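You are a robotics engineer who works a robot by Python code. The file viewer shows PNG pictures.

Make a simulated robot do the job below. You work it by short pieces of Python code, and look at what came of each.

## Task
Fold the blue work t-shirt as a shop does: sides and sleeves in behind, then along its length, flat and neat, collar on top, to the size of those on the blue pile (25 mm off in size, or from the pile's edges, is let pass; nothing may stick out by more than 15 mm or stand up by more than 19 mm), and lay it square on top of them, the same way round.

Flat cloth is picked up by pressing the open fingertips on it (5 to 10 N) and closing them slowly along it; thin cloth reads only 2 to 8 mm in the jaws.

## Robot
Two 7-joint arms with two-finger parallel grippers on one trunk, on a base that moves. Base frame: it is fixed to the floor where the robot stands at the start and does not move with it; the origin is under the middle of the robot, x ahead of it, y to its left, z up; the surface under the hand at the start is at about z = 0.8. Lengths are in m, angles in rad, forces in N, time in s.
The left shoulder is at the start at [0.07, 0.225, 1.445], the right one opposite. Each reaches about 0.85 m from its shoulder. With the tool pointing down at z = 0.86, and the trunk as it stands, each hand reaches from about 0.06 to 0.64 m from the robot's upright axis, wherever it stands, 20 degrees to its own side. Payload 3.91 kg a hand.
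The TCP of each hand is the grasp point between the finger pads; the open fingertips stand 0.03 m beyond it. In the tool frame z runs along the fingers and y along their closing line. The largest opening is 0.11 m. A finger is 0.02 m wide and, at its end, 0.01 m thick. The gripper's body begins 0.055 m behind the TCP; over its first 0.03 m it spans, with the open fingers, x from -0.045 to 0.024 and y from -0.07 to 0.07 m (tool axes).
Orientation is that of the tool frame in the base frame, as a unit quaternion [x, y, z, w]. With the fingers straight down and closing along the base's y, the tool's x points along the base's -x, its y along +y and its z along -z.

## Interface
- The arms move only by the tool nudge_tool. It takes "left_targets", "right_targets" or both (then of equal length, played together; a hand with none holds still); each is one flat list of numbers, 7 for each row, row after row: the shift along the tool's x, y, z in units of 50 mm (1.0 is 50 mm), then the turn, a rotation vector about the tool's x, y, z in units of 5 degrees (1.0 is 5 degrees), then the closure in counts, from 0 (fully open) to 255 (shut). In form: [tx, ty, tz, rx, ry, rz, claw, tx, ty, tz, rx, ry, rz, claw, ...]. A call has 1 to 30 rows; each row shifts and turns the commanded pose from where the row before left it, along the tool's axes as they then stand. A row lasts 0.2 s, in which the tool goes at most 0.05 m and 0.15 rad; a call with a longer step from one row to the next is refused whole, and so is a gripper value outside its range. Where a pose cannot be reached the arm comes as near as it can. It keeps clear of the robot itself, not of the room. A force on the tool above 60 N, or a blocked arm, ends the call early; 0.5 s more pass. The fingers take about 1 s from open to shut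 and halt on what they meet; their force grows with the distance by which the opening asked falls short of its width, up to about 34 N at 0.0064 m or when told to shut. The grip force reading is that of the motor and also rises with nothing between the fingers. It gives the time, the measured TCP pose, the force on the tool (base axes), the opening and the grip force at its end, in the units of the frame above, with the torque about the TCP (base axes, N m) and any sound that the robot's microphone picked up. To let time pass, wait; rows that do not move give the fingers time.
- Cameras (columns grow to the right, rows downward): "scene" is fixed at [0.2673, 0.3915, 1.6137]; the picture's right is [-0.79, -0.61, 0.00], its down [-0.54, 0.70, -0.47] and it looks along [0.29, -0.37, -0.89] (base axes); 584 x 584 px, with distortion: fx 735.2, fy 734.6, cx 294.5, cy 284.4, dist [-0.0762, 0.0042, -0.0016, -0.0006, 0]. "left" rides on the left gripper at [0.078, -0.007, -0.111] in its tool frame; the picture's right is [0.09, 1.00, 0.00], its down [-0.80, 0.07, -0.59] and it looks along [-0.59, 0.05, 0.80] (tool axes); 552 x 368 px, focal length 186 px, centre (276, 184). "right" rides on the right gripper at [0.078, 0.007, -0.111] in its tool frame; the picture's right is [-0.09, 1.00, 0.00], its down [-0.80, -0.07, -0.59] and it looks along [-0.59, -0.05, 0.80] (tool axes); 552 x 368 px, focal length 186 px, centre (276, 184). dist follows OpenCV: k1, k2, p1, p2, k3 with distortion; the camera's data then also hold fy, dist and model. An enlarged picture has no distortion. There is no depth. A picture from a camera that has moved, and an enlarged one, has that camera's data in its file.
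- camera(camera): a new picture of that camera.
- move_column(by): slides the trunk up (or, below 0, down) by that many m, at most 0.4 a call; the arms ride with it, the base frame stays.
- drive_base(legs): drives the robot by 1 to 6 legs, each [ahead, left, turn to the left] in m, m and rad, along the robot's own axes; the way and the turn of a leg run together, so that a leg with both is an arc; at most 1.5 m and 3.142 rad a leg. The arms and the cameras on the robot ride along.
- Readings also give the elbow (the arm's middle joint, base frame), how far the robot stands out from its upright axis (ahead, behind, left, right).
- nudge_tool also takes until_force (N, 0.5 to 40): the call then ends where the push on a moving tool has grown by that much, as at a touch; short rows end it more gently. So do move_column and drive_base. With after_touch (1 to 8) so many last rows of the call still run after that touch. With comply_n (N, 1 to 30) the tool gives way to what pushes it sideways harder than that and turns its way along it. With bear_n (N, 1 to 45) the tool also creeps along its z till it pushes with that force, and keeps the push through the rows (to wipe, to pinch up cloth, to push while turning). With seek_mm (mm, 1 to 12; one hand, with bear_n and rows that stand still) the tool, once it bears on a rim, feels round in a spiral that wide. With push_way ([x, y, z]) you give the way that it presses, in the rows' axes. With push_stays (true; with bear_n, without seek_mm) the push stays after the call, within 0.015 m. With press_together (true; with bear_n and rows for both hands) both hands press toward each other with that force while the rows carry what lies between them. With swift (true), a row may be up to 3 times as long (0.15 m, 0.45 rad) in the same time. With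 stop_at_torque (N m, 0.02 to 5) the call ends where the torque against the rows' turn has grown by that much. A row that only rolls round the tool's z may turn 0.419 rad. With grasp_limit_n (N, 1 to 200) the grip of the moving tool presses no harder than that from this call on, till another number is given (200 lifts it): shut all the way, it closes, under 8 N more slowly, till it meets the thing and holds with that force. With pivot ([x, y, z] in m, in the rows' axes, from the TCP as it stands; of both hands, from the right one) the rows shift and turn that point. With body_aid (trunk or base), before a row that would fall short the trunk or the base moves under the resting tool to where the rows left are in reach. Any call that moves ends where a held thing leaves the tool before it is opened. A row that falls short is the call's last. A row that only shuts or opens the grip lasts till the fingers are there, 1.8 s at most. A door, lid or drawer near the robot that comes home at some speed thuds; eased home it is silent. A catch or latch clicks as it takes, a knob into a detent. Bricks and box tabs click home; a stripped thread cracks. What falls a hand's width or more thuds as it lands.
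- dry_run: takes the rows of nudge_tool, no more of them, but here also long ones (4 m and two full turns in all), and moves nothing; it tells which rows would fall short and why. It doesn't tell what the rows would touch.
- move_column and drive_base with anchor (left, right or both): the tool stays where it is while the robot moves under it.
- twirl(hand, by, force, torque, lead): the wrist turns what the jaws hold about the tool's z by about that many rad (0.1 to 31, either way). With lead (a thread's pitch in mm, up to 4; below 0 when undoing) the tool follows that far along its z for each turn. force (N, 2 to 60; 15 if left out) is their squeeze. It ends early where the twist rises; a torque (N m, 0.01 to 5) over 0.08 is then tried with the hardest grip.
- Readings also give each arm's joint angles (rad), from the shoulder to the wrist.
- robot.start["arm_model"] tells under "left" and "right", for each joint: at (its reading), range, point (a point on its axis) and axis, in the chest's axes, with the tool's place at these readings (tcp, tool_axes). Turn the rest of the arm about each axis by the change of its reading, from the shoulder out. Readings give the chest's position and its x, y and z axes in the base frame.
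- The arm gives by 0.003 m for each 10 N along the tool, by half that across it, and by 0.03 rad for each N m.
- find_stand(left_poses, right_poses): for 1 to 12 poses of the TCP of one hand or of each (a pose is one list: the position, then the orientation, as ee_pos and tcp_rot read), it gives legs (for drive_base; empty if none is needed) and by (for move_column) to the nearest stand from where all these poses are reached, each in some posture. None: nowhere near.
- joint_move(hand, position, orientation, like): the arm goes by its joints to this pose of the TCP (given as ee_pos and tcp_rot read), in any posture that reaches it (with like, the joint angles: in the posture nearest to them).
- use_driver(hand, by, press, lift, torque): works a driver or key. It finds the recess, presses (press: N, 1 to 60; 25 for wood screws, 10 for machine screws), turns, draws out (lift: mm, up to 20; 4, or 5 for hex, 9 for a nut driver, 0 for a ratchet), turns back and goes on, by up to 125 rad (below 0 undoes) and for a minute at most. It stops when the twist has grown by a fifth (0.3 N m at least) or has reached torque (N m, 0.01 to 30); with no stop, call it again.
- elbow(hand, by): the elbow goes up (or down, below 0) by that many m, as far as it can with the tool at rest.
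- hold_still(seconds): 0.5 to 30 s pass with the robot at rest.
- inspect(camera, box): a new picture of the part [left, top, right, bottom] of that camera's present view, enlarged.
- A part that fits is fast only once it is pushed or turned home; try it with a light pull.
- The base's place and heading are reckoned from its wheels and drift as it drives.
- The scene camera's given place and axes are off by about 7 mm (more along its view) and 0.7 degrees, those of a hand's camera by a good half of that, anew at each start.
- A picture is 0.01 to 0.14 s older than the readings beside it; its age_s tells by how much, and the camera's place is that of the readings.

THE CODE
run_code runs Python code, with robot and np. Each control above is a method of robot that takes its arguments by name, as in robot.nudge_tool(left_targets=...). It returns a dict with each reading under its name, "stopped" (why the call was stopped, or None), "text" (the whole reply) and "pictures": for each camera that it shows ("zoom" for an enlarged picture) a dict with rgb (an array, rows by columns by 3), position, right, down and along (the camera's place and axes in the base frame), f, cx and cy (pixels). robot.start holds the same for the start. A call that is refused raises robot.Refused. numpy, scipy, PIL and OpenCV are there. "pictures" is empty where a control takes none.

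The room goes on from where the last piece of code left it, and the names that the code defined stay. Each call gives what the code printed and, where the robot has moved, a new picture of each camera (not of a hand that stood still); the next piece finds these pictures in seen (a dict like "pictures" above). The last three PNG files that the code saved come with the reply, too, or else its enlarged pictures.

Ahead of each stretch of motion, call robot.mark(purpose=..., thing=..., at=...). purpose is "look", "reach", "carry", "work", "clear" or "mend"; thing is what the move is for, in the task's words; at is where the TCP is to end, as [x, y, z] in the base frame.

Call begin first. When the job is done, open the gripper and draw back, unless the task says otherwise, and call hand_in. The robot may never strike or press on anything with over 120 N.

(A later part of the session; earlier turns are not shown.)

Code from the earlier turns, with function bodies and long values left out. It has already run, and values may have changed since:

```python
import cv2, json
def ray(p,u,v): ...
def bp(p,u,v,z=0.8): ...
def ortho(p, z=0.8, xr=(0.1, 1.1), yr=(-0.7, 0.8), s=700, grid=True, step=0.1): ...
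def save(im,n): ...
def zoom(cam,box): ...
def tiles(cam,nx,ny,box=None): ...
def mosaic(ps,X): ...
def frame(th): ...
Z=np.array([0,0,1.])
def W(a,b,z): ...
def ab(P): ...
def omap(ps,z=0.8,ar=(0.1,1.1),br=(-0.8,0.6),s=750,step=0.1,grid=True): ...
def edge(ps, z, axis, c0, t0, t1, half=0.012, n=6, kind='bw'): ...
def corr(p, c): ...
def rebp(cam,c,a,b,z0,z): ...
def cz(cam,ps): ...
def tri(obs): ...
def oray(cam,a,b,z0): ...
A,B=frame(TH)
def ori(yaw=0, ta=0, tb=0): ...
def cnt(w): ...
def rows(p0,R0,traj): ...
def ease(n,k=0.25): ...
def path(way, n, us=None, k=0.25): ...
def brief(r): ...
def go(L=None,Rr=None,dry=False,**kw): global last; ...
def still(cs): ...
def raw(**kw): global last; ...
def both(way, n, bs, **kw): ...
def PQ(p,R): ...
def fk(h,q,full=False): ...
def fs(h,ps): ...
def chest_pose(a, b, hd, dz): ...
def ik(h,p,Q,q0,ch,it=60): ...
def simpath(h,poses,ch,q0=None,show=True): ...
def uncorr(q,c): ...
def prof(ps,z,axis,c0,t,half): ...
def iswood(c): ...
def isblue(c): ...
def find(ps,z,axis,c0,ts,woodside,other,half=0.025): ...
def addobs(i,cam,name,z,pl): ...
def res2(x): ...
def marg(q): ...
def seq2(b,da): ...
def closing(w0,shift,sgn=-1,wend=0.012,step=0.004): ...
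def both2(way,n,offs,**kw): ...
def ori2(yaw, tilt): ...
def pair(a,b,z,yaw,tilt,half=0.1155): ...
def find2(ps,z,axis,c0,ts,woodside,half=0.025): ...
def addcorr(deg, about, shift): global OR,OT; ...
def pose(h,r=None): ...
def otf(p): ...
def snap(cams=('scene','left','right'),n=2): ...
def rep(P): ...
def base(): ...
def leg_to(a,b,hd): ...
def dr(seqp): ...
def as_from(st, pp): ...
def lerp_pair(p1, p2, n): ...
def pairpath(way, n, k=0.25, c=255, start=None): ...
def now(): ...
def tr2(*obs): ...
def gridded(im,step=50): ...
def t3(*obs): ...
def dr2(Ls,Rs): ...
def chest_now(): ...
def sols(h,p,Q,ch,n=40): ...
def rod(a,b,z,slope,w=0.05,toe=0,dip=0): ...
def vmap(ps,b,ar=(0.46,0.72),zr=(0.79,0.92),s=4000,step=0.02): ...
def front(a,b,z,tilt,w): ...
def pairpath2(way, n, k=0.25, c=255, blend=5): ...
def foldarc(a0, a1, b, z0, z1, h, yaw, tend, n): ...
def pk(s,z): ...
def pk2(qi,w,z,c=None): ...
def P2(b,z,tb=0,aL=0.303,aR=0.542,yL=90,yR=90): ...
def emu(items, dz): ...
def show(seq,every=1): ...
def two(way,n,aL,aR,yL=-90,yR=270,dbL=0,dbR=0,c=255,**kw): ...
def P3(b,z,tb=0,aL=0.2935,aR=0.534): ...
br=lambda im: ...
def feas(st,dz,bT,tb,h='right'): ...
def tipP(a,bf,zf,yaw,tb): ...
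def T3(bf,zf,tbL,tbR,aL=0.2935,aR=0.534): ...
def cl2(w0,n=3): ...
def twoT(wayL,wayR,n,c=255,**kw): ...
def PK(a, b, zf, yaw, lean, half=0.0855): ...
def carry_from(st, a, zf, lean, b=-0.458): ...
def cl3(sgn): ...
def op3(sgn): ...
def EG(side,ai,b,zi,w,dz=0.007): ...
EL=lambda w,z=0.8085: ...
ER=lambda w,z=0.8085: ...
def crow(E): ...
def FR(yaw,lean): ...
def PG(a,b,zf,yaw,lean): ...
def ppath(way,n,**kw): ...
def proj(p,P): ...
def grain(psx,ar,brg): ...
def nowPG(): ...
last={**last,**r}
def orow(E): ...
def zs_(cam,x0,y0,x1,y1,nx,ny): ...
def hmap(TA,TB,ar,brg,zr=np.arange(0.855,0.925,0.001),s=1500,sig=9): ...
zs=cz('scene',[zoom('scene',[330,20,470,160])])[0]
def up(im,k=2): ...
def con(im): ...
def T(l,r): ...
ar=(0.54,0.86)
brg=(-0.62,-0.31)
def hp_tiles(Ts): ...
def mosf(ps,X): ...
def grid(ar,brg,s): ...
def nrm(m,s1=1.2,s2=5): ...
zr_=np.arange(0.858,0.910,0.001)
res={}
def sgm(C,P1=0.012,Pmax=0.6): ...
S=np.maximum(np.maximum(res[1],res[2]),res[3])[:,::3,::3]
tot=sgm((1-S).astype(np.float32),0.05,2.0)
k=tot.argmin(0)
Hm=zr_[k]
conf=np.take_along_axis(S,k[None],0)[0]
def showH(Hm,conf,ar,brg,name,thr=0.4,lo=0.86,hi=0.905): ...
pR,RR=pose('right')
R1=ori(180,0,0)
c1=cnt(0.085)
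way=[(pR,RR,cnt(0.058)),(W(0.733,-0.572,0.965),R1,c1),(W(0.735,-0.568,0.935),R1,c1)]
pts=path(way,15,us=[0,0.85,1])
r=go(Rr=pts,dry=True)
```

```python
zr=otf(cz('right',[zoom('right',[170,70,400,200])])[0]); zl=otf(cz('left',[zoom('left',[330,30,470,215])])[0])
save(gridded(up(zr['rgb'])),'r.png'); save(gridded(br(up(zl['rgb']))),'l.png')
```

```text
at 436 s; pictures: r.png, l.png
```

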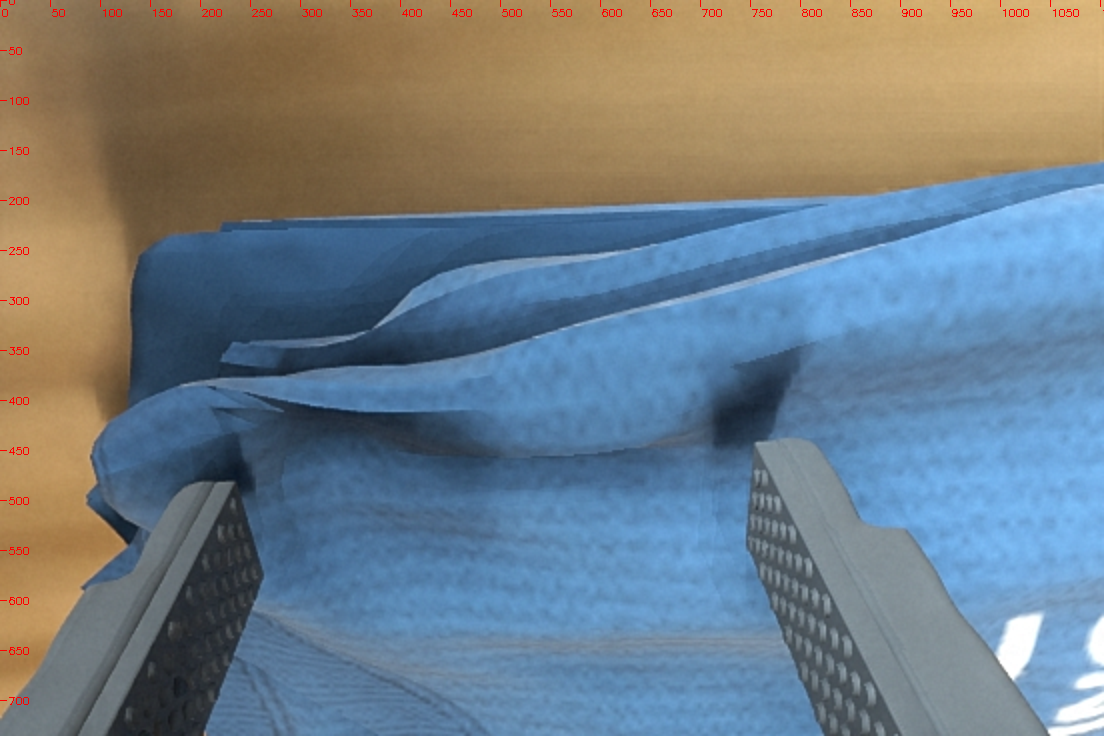

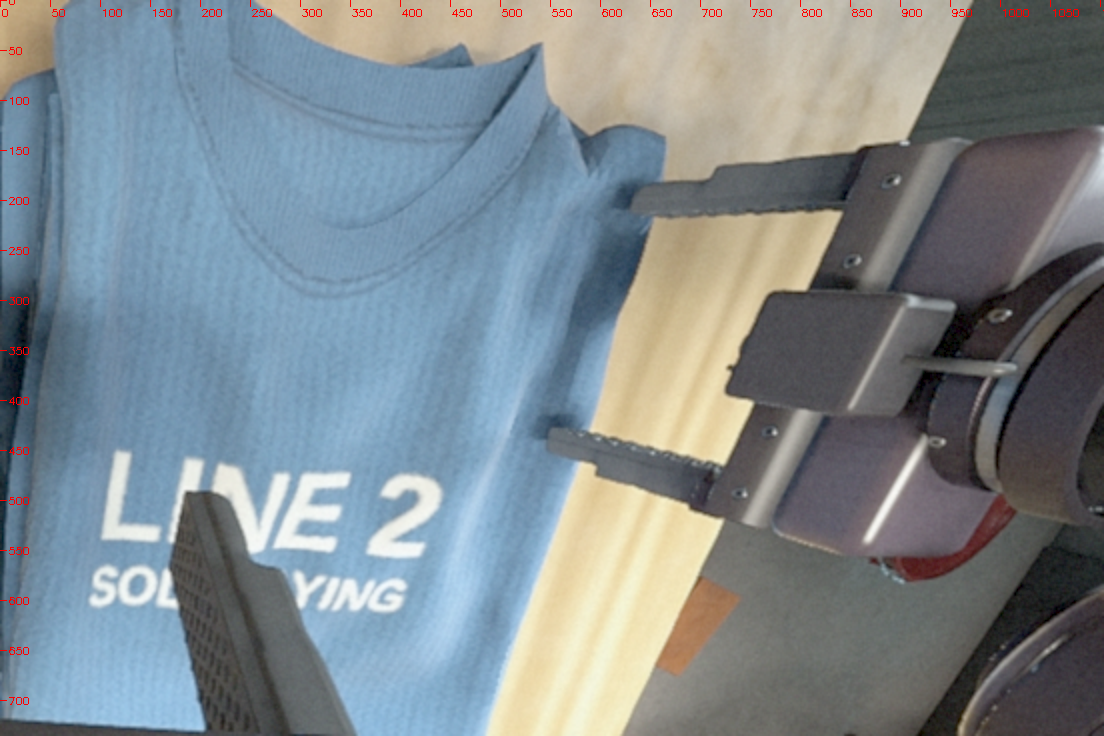

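```python
robot.mark(purpose='work',thing='smooth the right shoulder of the folded t-shirt',at=rep(W(0.735,-0.585,0.906)))
pR,RR=pose('right')
way=[(pR,RR,c1),(W(0.735,-0.569,0.907),R1,c1),(W(0.735,-0.585,0.906),ori(176,0,0),c1)]
pts=path(way,12,us=[0,0.45,1])
go(Rr=pts)
zr=otf(cz('right',[zoom('right',[140,70,430,200])])[0]); zl=otf(cz('left',[zoom('left',[330,30,470,215])])[0])
save(gridded(up(zr['rgb'])),'r.png'); save(gridded(br(up(zl['rgb']))),'l.png')
```

```text
t=438.2 stopped=None
 left: ab=[ 0.6802 -0.2909  1.0603] z^=[ 0.2  -0.2  -0.96] x^=[0.98 0.04 0.2 ] F=[ 2.4 -1.9  1.4] w=0.0581 g=0.0 q=[1.932, 0.646, -1.936, 1.672, -1.126, 0.154, -0.335] elb=[ 0.48 -0.01  1.36]
 right: ab=[ 0.7354 -0.5849  0.906 ] z^=[ 0. -0. -1.] x^=[-0.07 -1.    0.  ] F=[ 1.6  0.5 -1. ] w=0.0847 g=0.2 q=[0.822, -0.089, -0.072, 0.838, -0.112, -1.658, -1.438] elb=[ 0.36 -0.59  1.09]
at 438 s; pictures: scene, right, r.png, l.png
```

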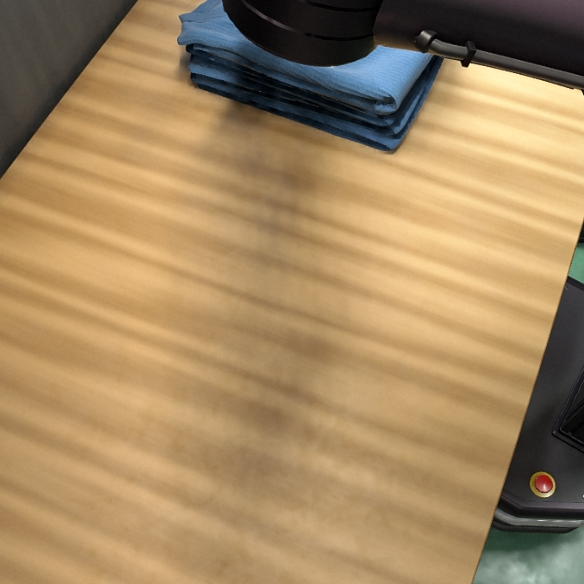

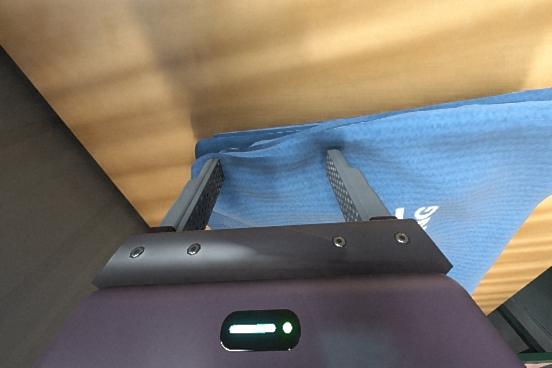

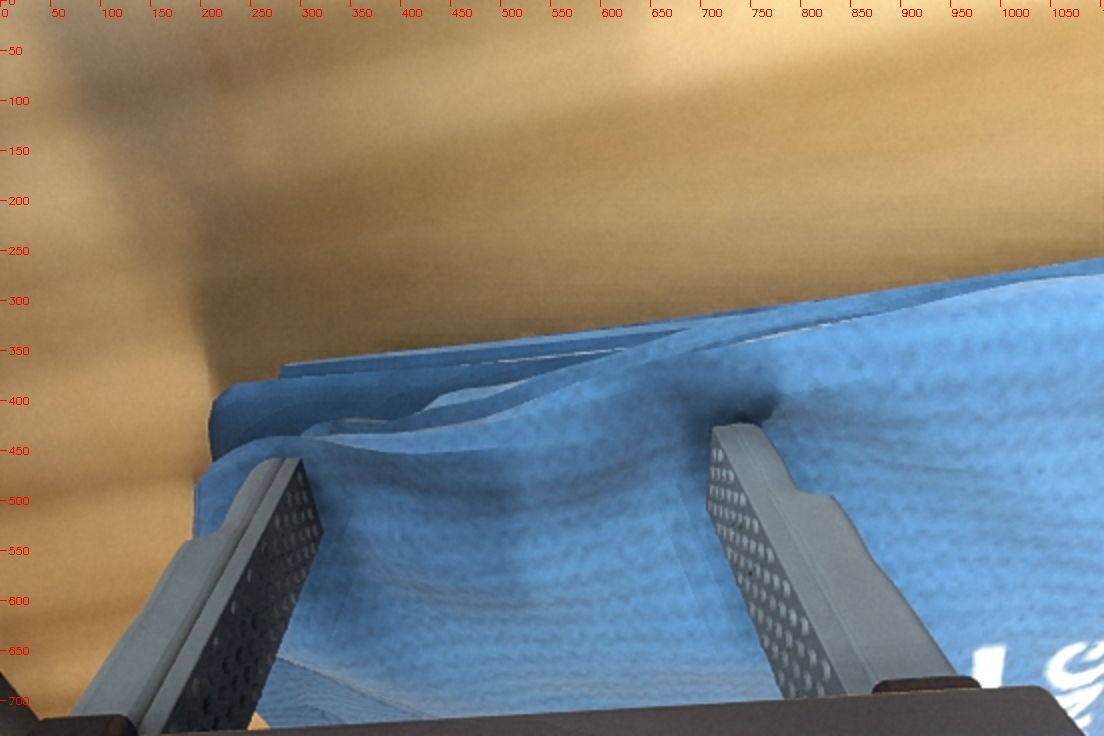

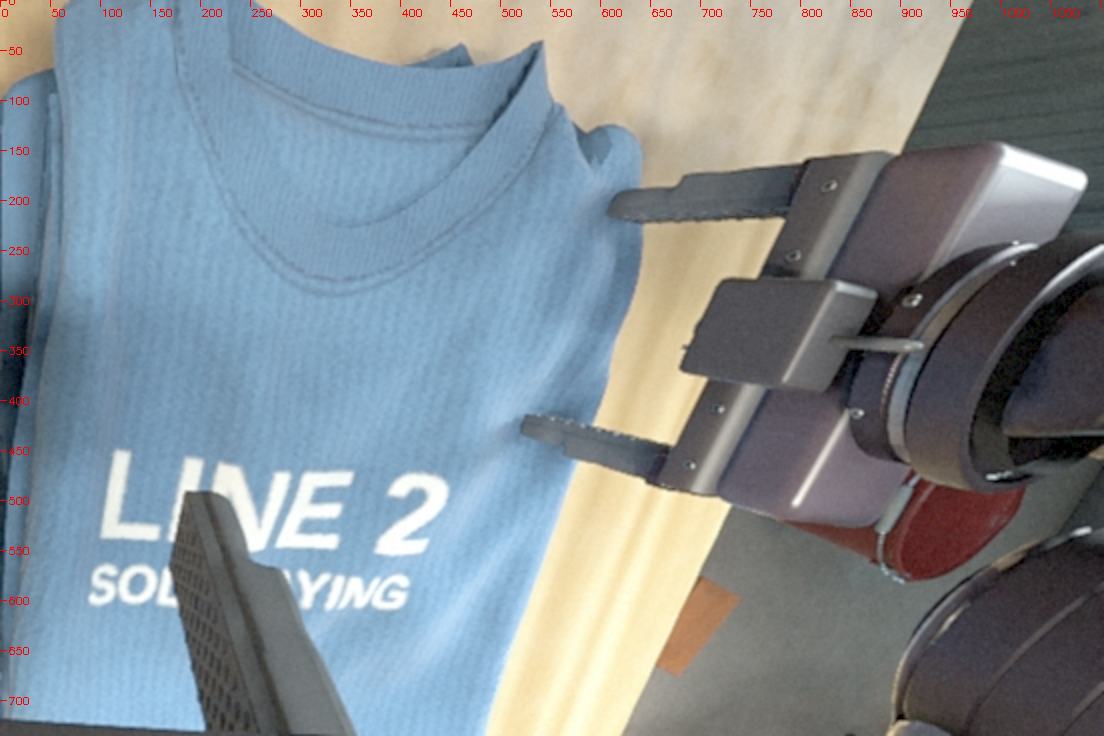

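```python
pR,RR=pose('right')
c2=cnt(0.089)
way=[(pR,RR,c1),(W(0.737,-0.590,0.9035),ori(171,0,0),c1)]
pts=path(way,6)
go(Rr=pts)
zr=otf(cz('right',[zoom('right',[140,70,430,200])])[0]); zl=otf(cz('left',[zoom('left',[330,30,470,215])])[0])
save(gridded(up(zr['rgb'])),'r.png'); save(gridded(br(up(zl['rgb']))),'l.png')
```

```text
t=439.7 stopped=None
 left: ab=[ 0.6804 -0.2908  1.0603] z^=[ 0.2  -0.2  -0.96] x^=[0.98 0.04 0.2 ] F=[ 2.2 -2.5  2. ] w=0.0581 g=0.0 q=[1.932, 0.646, -1.936, 1.672, -1.126, 0.154, -0.335] elb=[ 0.48 -0.01  1.36]
 right: ab=[ 0.7365 -0.5904  0.9038] z^=[-0.  0. -1.] x^=[-0.16 -0.99 -0.  ] F=[ 1.2  0.7 -0.6] w=0.0847 g=0.7 q=[0.831, -0.086, -0.07, 0.82, -0.072, -1.649, -1.389] elb=[ 0.36 -0.59  1.09]
at 440 s; pictures: scene, right, r.png, l.png
```

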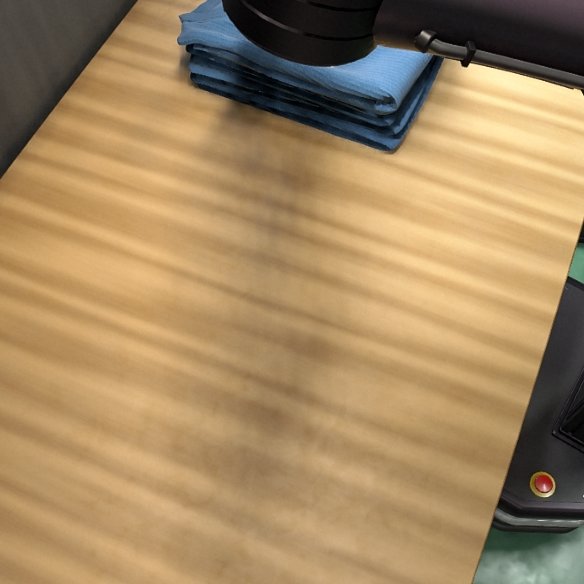

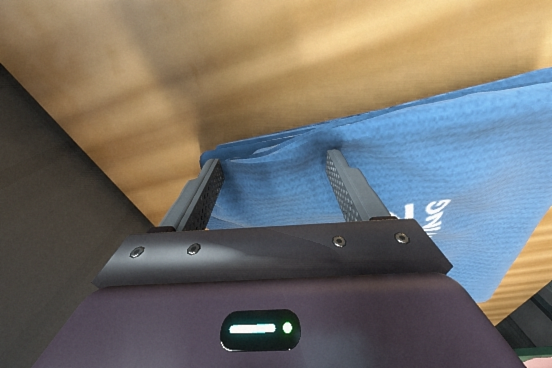

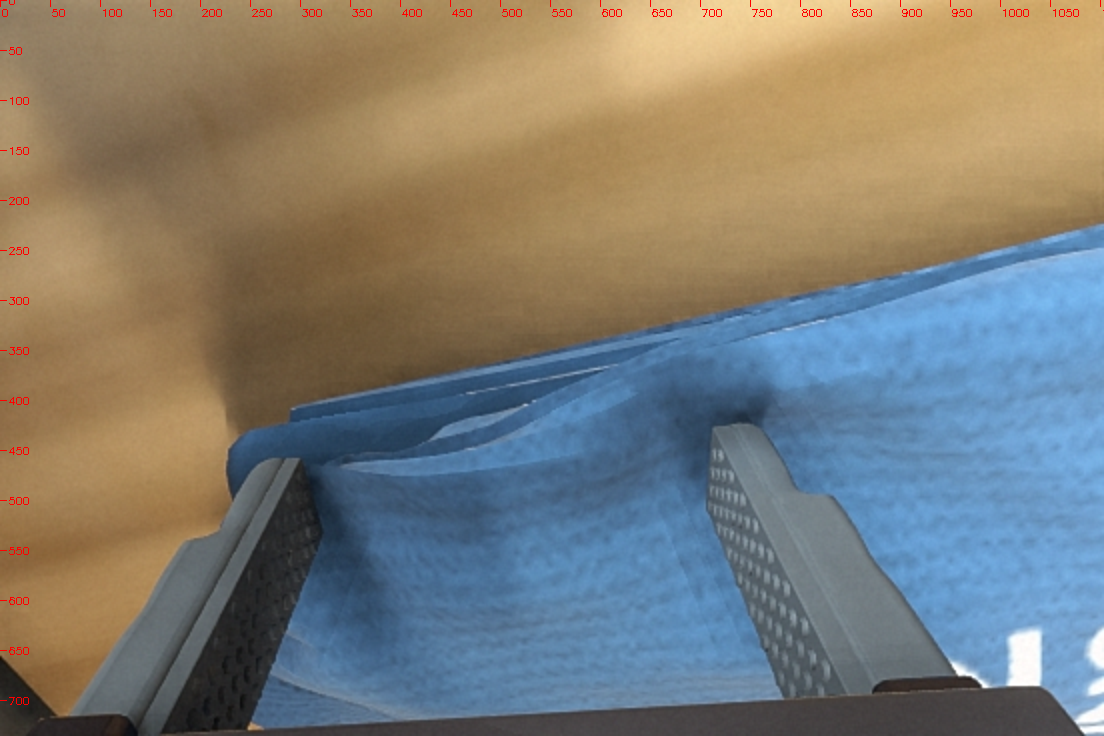

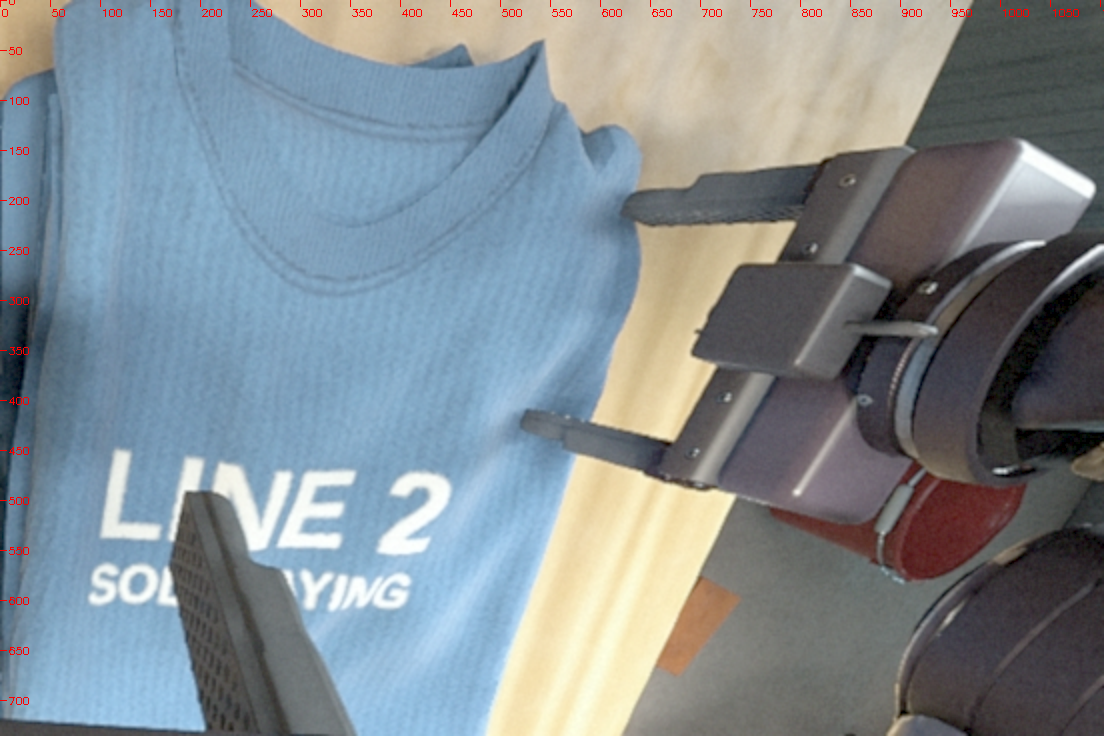

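```python
pR,RR=pose('right')
R2=ori(180,0,8)
way=[(pR,RR,c1),(W(0.7365,-0.5905,0.945),RR,c1),(W(0.70,-0.60,1.02),ori(175,0,3),c1),(W(0.585,-0.615,1.07),R2,c1)]
pts=path(way,16,us=[0,0.3,0.6,1])
r=go(Rr=pts,dry=True)
if 'every row' in r['text']:
    robot.mark(purpose='clear',thing='folded t-shirt on the pile',at=rep(way[-1][0]))
    go(Rr=pts)
    zr=otf(cz('right',[zoom('right',[100,20,400,230])])[0]); zl=otf(cz('left',[zoom('left',[250,10,470,225])])[0])
    save(gridded(up(zr['rgb'])),'r.png'); save(gridded(br(up(zl['rgb']))),'l.png')
```

```text
right hand would fall short: row 10, 11, 12, 13, 14, 15, 16 (row 10: joint 6 at its end (1 is at the shoulder); short by 0.009 m and 0.017 rad; another posture of the arm reaches the last pose; with body_aid the robot looks for a place from which the rows are in reach)
at 440 s; pictures: scene
```

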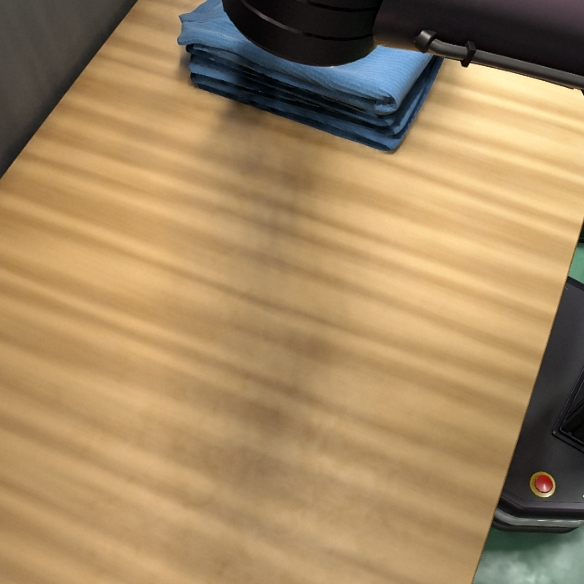

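```python
R2=ori(180,28,8)
way=[(pR,RR,c1),(W(0.7365,-0.5905,0.945),RR,c1),(W(0.71,-0.60,1.01),ori(175,12,3),c1),(W(0.62,-0.615,1.06),R2,c1)]
pts=path(way,15,us=[0,0.3,0.6,1])
r=go(Rr=pts,dry=True)
if 'every row' in r['text']:
    robot.mark(purpose='clear',thing='folded t-shirt on the pile',at=rep(way[-1][0]))
    go(Rr=pts)
    zr=otf(cz('right',[zoom('right',[140,20,460,230])])[0]); zl=otf(cz('left',[zoom('left',[250,10,470,225])])[0])
    save(gridded(up(zr['rgb'])),'r.png'); save(gridded(br(up(zl['rgb']))),'l.png')
```

```text
every row is in reach
t=443.5 stopped=None
 left: ab=[ 0.6802 -0.2911  1.0601] z^=[ 0.2  -0.2  -0.96] x^=[0.98 0.04 0.2 ] F=[ 2.3 -1.   1. ] w=0.0581 g=0.0 q=[1.93, 0.644, -1.937, 1.667, -1.126, 0.155, -0.337] elb=[ 0.48 -0.01  1.36]
 right: ab=[ 0.6198 -0.6159  1.0589] z^=[ 0.47  0.12 -0.87] x^=[-0.   -0.99 -0.14] F=[ 2.7 -1.1 -0.7] w=0.0847 g=0.1 q=[0.347, -0.161, 0.068, 1.979, 0.175, -1.859, -1.901] elb=[ 0.25 -0.55  1.  ]
at 444 s; pictures: scene, right, r.png, l.png
```

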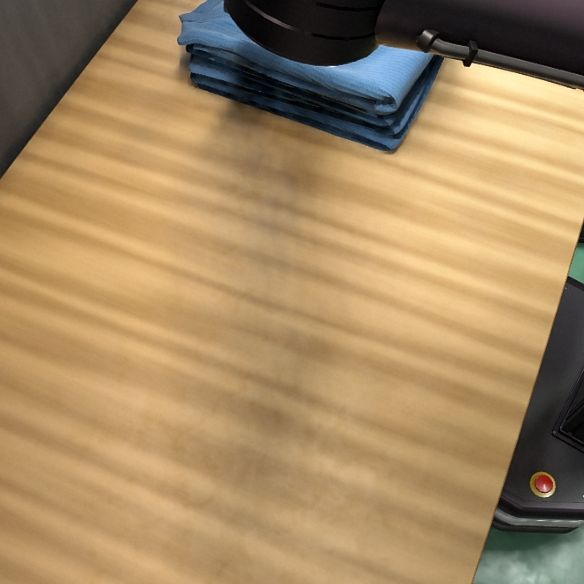

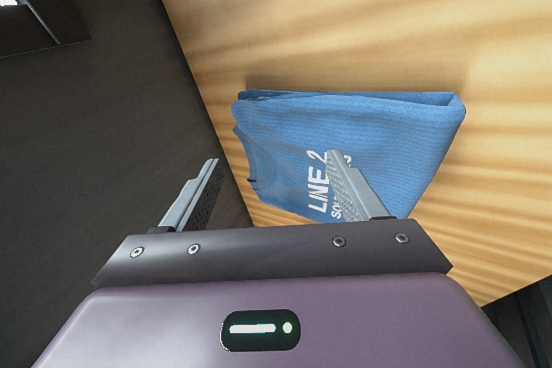

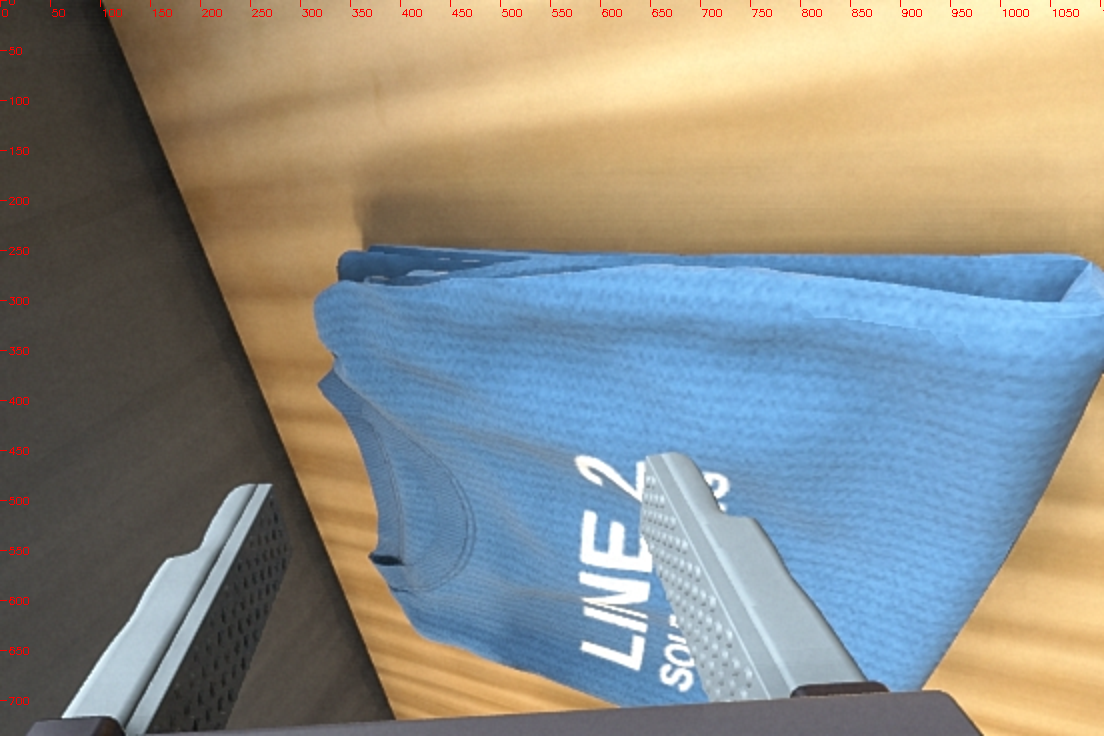

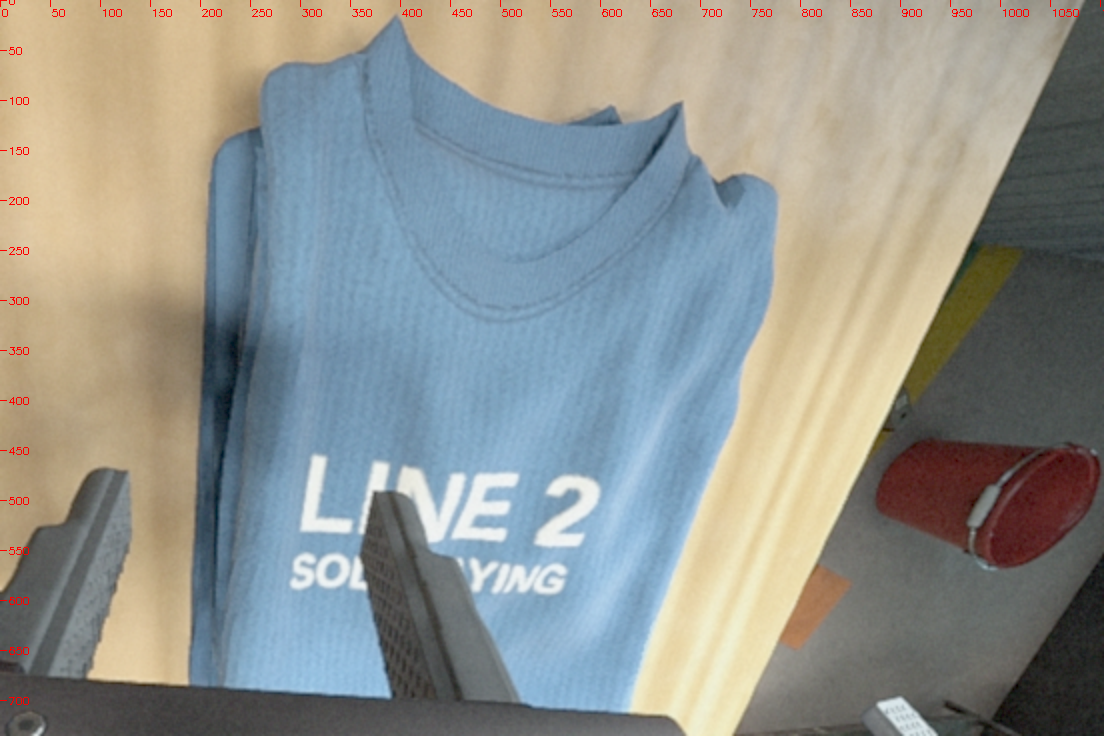

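```python
TL1=zs_('left',255,10,440,225,3,5); TR2=zs_('right',225,80,475,230,4,4)
pL,RL=pose('left'); cL=cnt(0.058)
R3=ori(-90,22,-18)
way=[(pL,RL,cL),(W(0.56,-0.225,1.07),R3,cL)]
pts=path(way,9)
r=go(L=pts,dry=True)
if 'every row' in r['text']:
    robot.mark(purpose='clear',thing='folded t-shirt on the pile',at=rep(way[-1][0]))
    go(L=pts)
```

```text
every row is in reach
t=445.8 stopped=None
 left: ab=[ 0.5594 -0.2254  1.0696] z^=[ 0.38 -0.29 -0.88] x^=[0.93 0.12 0.36] F=[ 3.6 -1.6  1.3] w=0.0581 g=0.1 q=[2.007, 1.173, -1.922, 2.356, -1.105, -0.159, -0.187] elb=[0.39 0.11 1.33]
 right: ab=[ 0.62   -0.6155  1.0594] z^=[ 0.47  0.12 -0.87] x^=[-0.   -0.99 -0.14] F=[ 2.1 -1.2 -1.6] w=0.0847 g=0.1 q=[0.349, -0.161, 0.07, 1.974, 0.173, -1.857, -1.901] elb=[ 0.25 -0.54  1.  ]
at 446 s; pictures: scene, left, 1481_zoom.png, 1482_zoom.png, 1483_zoom.png
```

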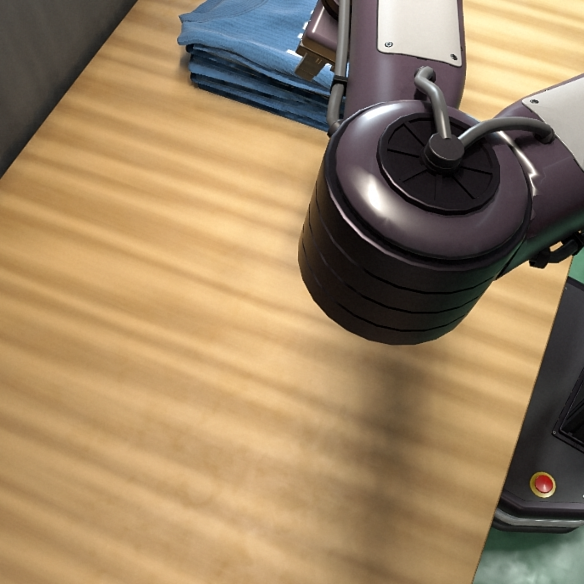

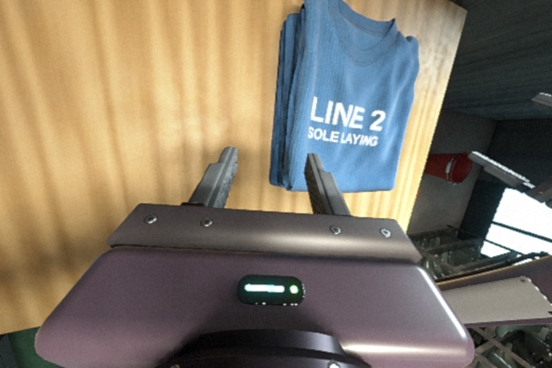

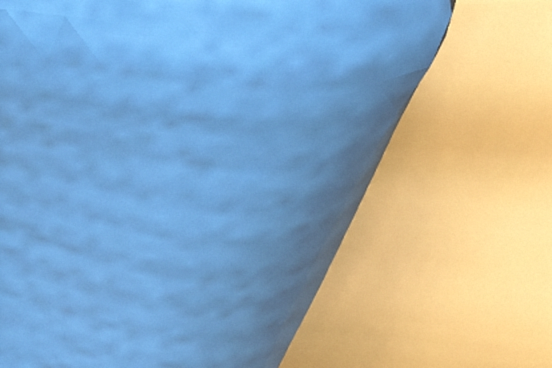

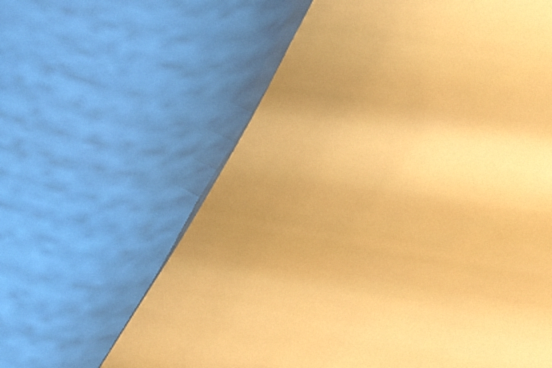

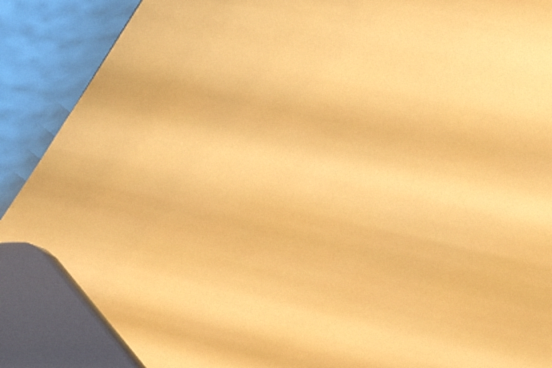

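```python
TL2=zs_('left',265,0,425,200,3,5)
ar=(0.46,0.86); brg=(-0.63,-0.30)
im=np.hstack([omap(T_,z=0.88,ar=ar,br=brg,s=1800,step=0.05) for T_ in (TL2,TR2)])
save(im,'o.png')
def nrm2(m):
    g,ok=m[...,0],(m[...,1]>0.9).astype(np.float32)
    f=lambda x,sx,sy:cv2.GaussianBlur(x*ok,(0,0),sigmaX=sx,sigmaY=sy)/(cv2.GaussianBlur(ok,(0,0),sigmaX=sx,sigmaY=sy)+1e-6)
    g=f(g,1.5,1.0); g=g-f(g,0.3,5); g=g/np.sqrt(f(g*g,5,5)+2e-6); return g*ok,ok
def stereo(TA,TB,ar,brg,zr_,das,s=1500,sig=7):
    HA,HB=hp_tiles(TA),hp_tiles(TB); ga,gb=grid(ar,brg,s)
    VA=[nrm2(mosf(HA,ga[...,None]*A+gb[...,None]*B+z*Z)) for z in zr_]
    VB=[nrm2(mosf(HB,ga[...,None]*A+gb[...,None]*B+z*Z)) for z in zr_]
    res={}
    for da in das:
        sc=[]
        for (g1,o1),(g2,o2) in zip(VA,VB):
            g2=np.roll(g2,da,0); o=o1*np.roll(o2,da,0)
            f=lambda x:cv2.GaussianBlur(x*o,(0,0),sig)
            sc.append((f(g1*g2)/np.sqrt(f(g1*g1)*f(g2*g2)+2e-2))[::3,::3])
        res[da]=np.array(sc); m=res[da].max(0); H_=m.shape[0]
        print(da,[round(float(m[i*H_//4:(i+1)*H_//4,20:-20].mean()),3) for i in range(4)])
    return res
zr_=np.arange(0.858,0.915,0.001)
res=stereo(TL2,TR2,ar,brg,zr_,range(-6,7))
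```

```text
-6 [0.203, 0.304, 0.309, 0.178]
-5 [0.2, 0.298, 0.318, 0.187]
-4 [0.204, 0.289, 0.328, 0.199]
-3 [0.208, 0.289, 0.329, 0.211]
-2 [0.207, 0.298, 0.333, 0.22]
-1 [0.204, 0.308, 0.357, 0.238]
0 [0.211, 0.326, 0.421, 0.299]
1 [0.224, 0.415, 0.491, 0.314]
2 [0.274, 0.545, 0.484, 0.25]
3 [0.322, 0.502, 0.417, 0.207]
4 [0.292, 0.354, 0.367, 0.194]
5 [0.234, 0.314, 0.34, 0.185]
6 [0.213, 0.311, 0.323, 0.181]
at 446 s; pictures: o.png
```

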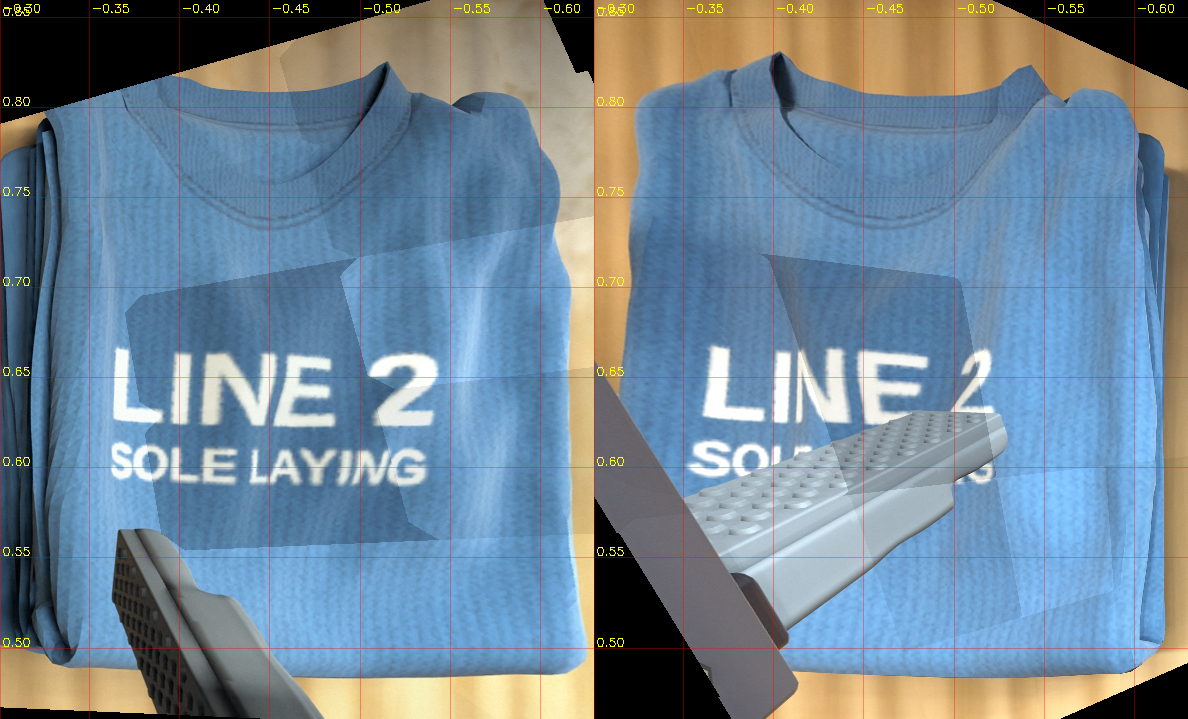

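```python
S=np.max([res[d] for d in(0,1,2,3)],0)
tot=sgm((1-S).astype(np.float32),0.04,3.0); k=tot.argmin(0); Hm=zr_[k]; conf=np.take_along_axis(S,k[None],0)[0]
showH(Hm,conf,ar,brg,'h.png',thr=0.35,hi=0.91)
print(np.percentile(Hm[conf>0.45],[5,25,50,75,95,99,99.9]))
z1=otf(cz('left',[zoom('left',[262,100,330,200])])[0]); z2=otf(cz('right',[zoom('right',[400,80,475,135])])[0])
save(gridded(br(up(z1['rgb']))),'l.png'); save(gridded(up(z2['rgb'])),'r.png')
```

```text
[0.863 0.877 0.88  0.886 0.892 0.905 0.909]
at 446 s; pictures: h.png, l.png, r.png
```

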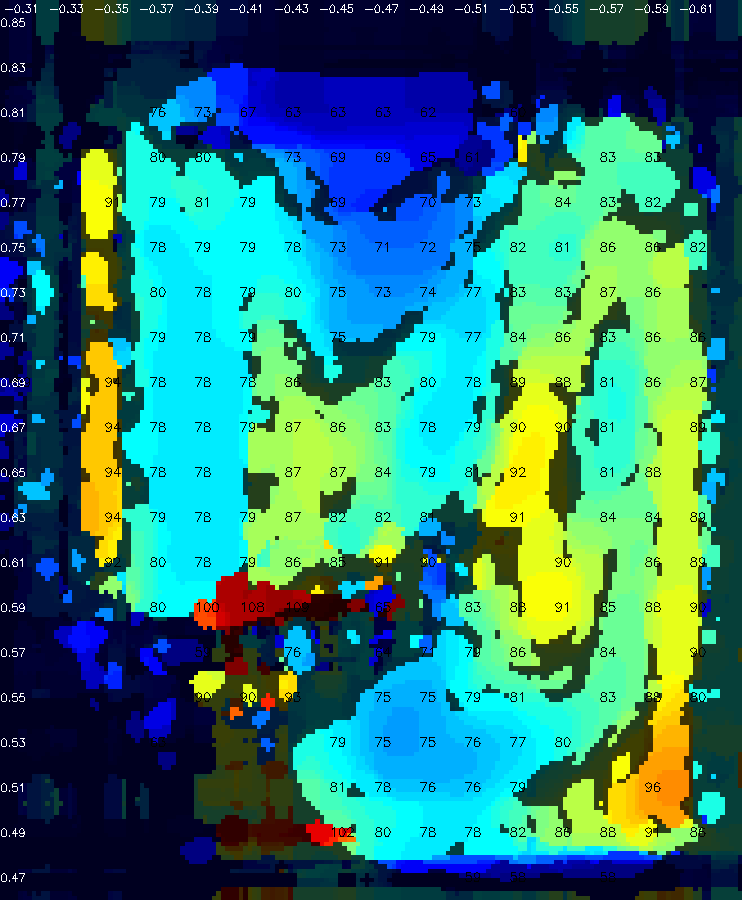

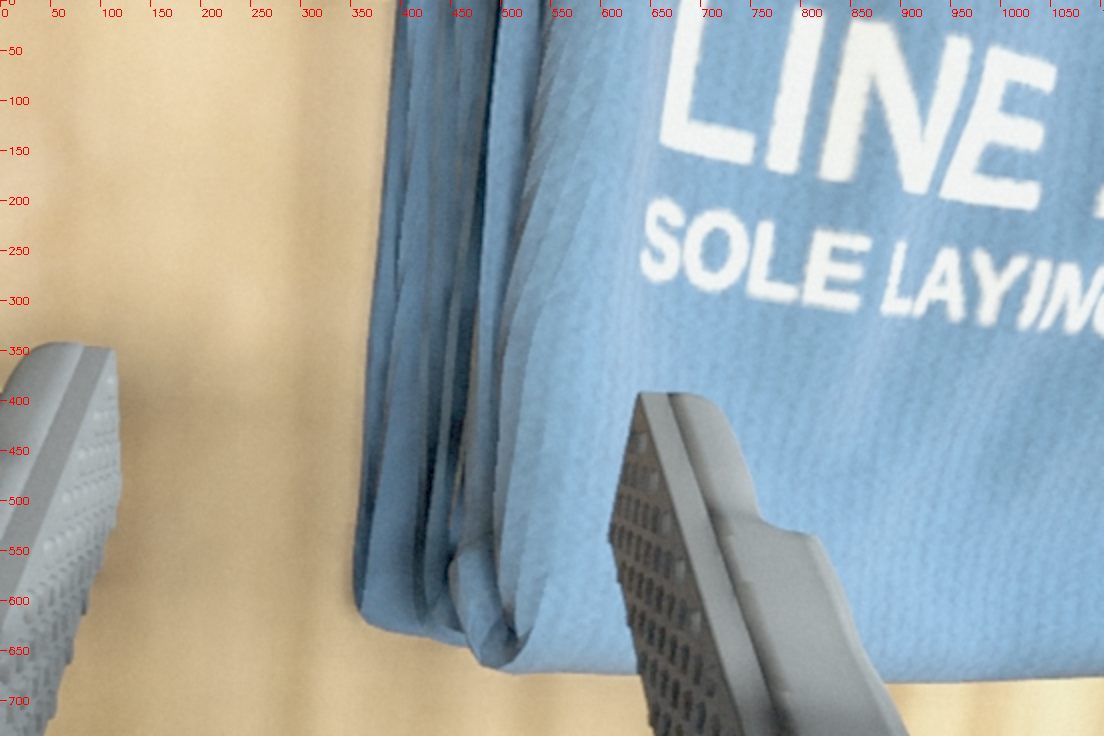

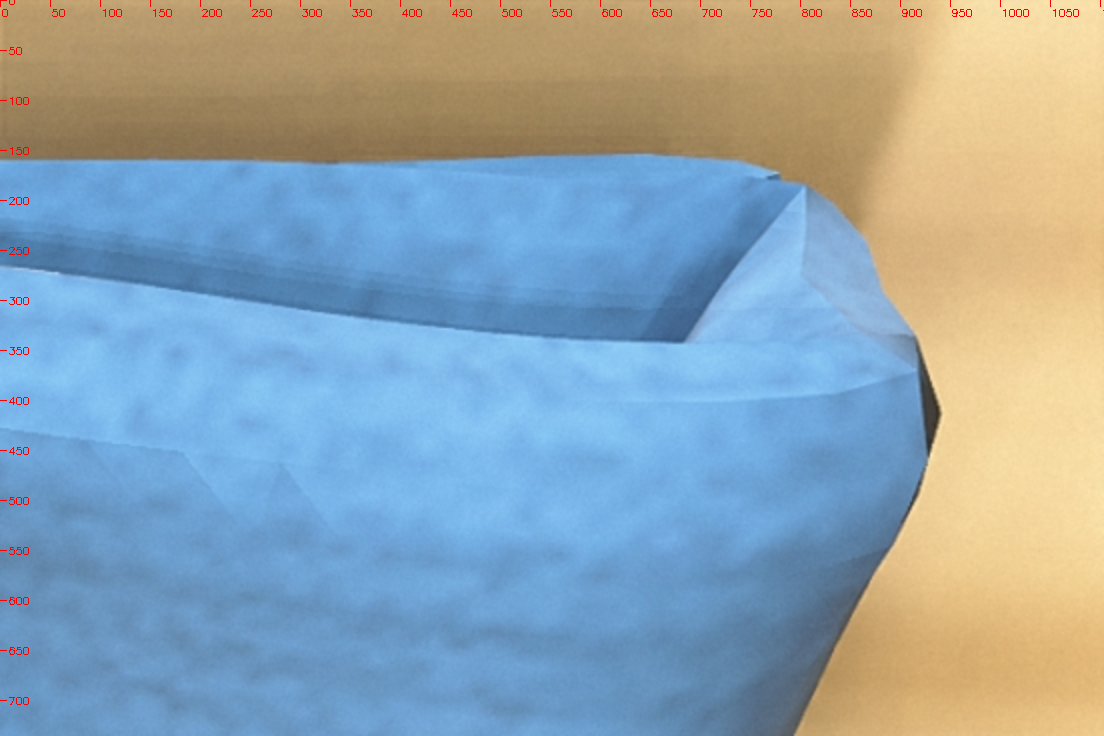

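```python
def stereo2(TA,TB,ar,brg,zr_,offs,s=1500,sig=6):
    HA,HB=hp_tiles(TA),hp_tiles(TB); ga,gb=grid(ar,brg,s)
    VA=[nrm2(mosf(HA,ga[...,None]*A+gb[...,None]*B+z*Z)) for z in zr_]
    VB=[nrm2(mosf(HB,ga[...,None]*A+gb[...,None]*B+z*Z)) for z in zr_]
    res={}
    for o_ in offs:
        sc=[]
        for (g1,o1),(g2,o2) in zip(VA,VB):
            g2=np.roll(g2,o_,(0,1)); o=o1*np.roll(o2,o_,(0,1))
            f=lambda x:cv2.GaussianBlur(x*o,(0,0),sig)
            sc.append((f(g1*g2)/np.sqrt(f(g1*g1)*f(g2*g2)+2e-2))[::3,::3])
        res[o_]=np.array(sc)
    print({o:round(float(v.max(0).mean()),3) for o,v in res.items()})
    return res
ar2=(0.46,0.84); br2=(-0.50,-0.31)
r12=stereo2(TL1,TL2,ar2,br2,zr_,[(0,j) for j in range(-3,4)])
o=max(r12,key=lambda o:r12[o].max(0).mean()); S=r12[o]
tot=sgm((1-S).astype(np.float32),0.04,3.0); k=tot.argmin(0); H2=zr_[k]; c2_=np.take_along_axis(S,k[None],0)[0]
showH(H2,c2_,ar2,br2,'h.png',thr=0.35,hi=0.91)
for a_ in np.arange(0.54,0.8,0.02):
    i=int((ar2[1]-a_)*500); print(round(a_,2),[(int(round((H2[i,j]-0.8)*1000)) if c2_[i,j]>0.4 else 0) for j in range(6,40,2)])
ar3=(0.46,0.62); br3=(-0.46,-0.30)
save(np.hstack([con(omap(T_,z=0.89,ar=ar3,br=br3,s=3500,step=0.02)) for T_ in (TL2,[zs])]),'o.png')
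```

```text
{(0, -3): 0.343, (0, -2): 0.418, (0, -1): 0.477, (0, 0): 0.484, (0, 1): 0.433, (0, 2): 0.358, (0, 3): 0.305}
0.54 [94, 94, 95, 98, 99, 0, 0, 0, 0, 0, 0, 73, 73, 0, 0, 0, 109]
0.56 [0, 94, 96, 97, 97, 97, 96, 95, 0, 92, 0, 0, 0, 0, 0, 0, 79]
0.58 [0, 92, 94, 95, 95, 95, 94, 93, 0, 0, 84, 83, 81, 79, 79, 78, 78]
0.6 [0, 91, 93, 94, 94, 94, 94, 94, 95, 81, 81, 80, 79, 78, 78, 77, 77]
0.62 [0, 90, 91, 93, 94, 93, 93, 92, 0, 0, 79, 78, 78, 77, 77, 77, 77]
0.64 [70, 89, 89, 92, 93, 93, 92, 92, 91, 0, 0, 0, 77, 77, 77, 77, 77]
0.66 [0, 88, 88, 89, 92, 92, 92, 92, 0, 0, 80, 79, 77, 77, 77, 77, 77]
0.68 [87, 87, 87, 88, 91, 92, 93, 92, 91, 0, 77, 77, 77, 77, 77, 77, 77]
0.7 [0, 0, 0, 88, 92, 92, 92, 92, 0, 78, 78, 78, 77, 77, 77, 77, 77]
0.72 [0, 0, 0, 89, 91, 92, 92, 92, 0, 0, 80, 79, 78, 77, 77, 77, 76]
0.74 [0, 0, 0, 88, 89, 90, 90, 90, 0, 0, 78, 78, 77, 77, 77, 77, 77]
0.76 [0, 0, 0, 0, 88, 89, 89, 89, 0, 0, 78, 77, 77, 77, 77, 78, 78]
0.78 [0, 71, 71, 87, 89, 89, 89, 0, 0, 80, 79, 78, 78, 78, 79, 79, 79]
at 446 s; pictures: h.png, o.png
```

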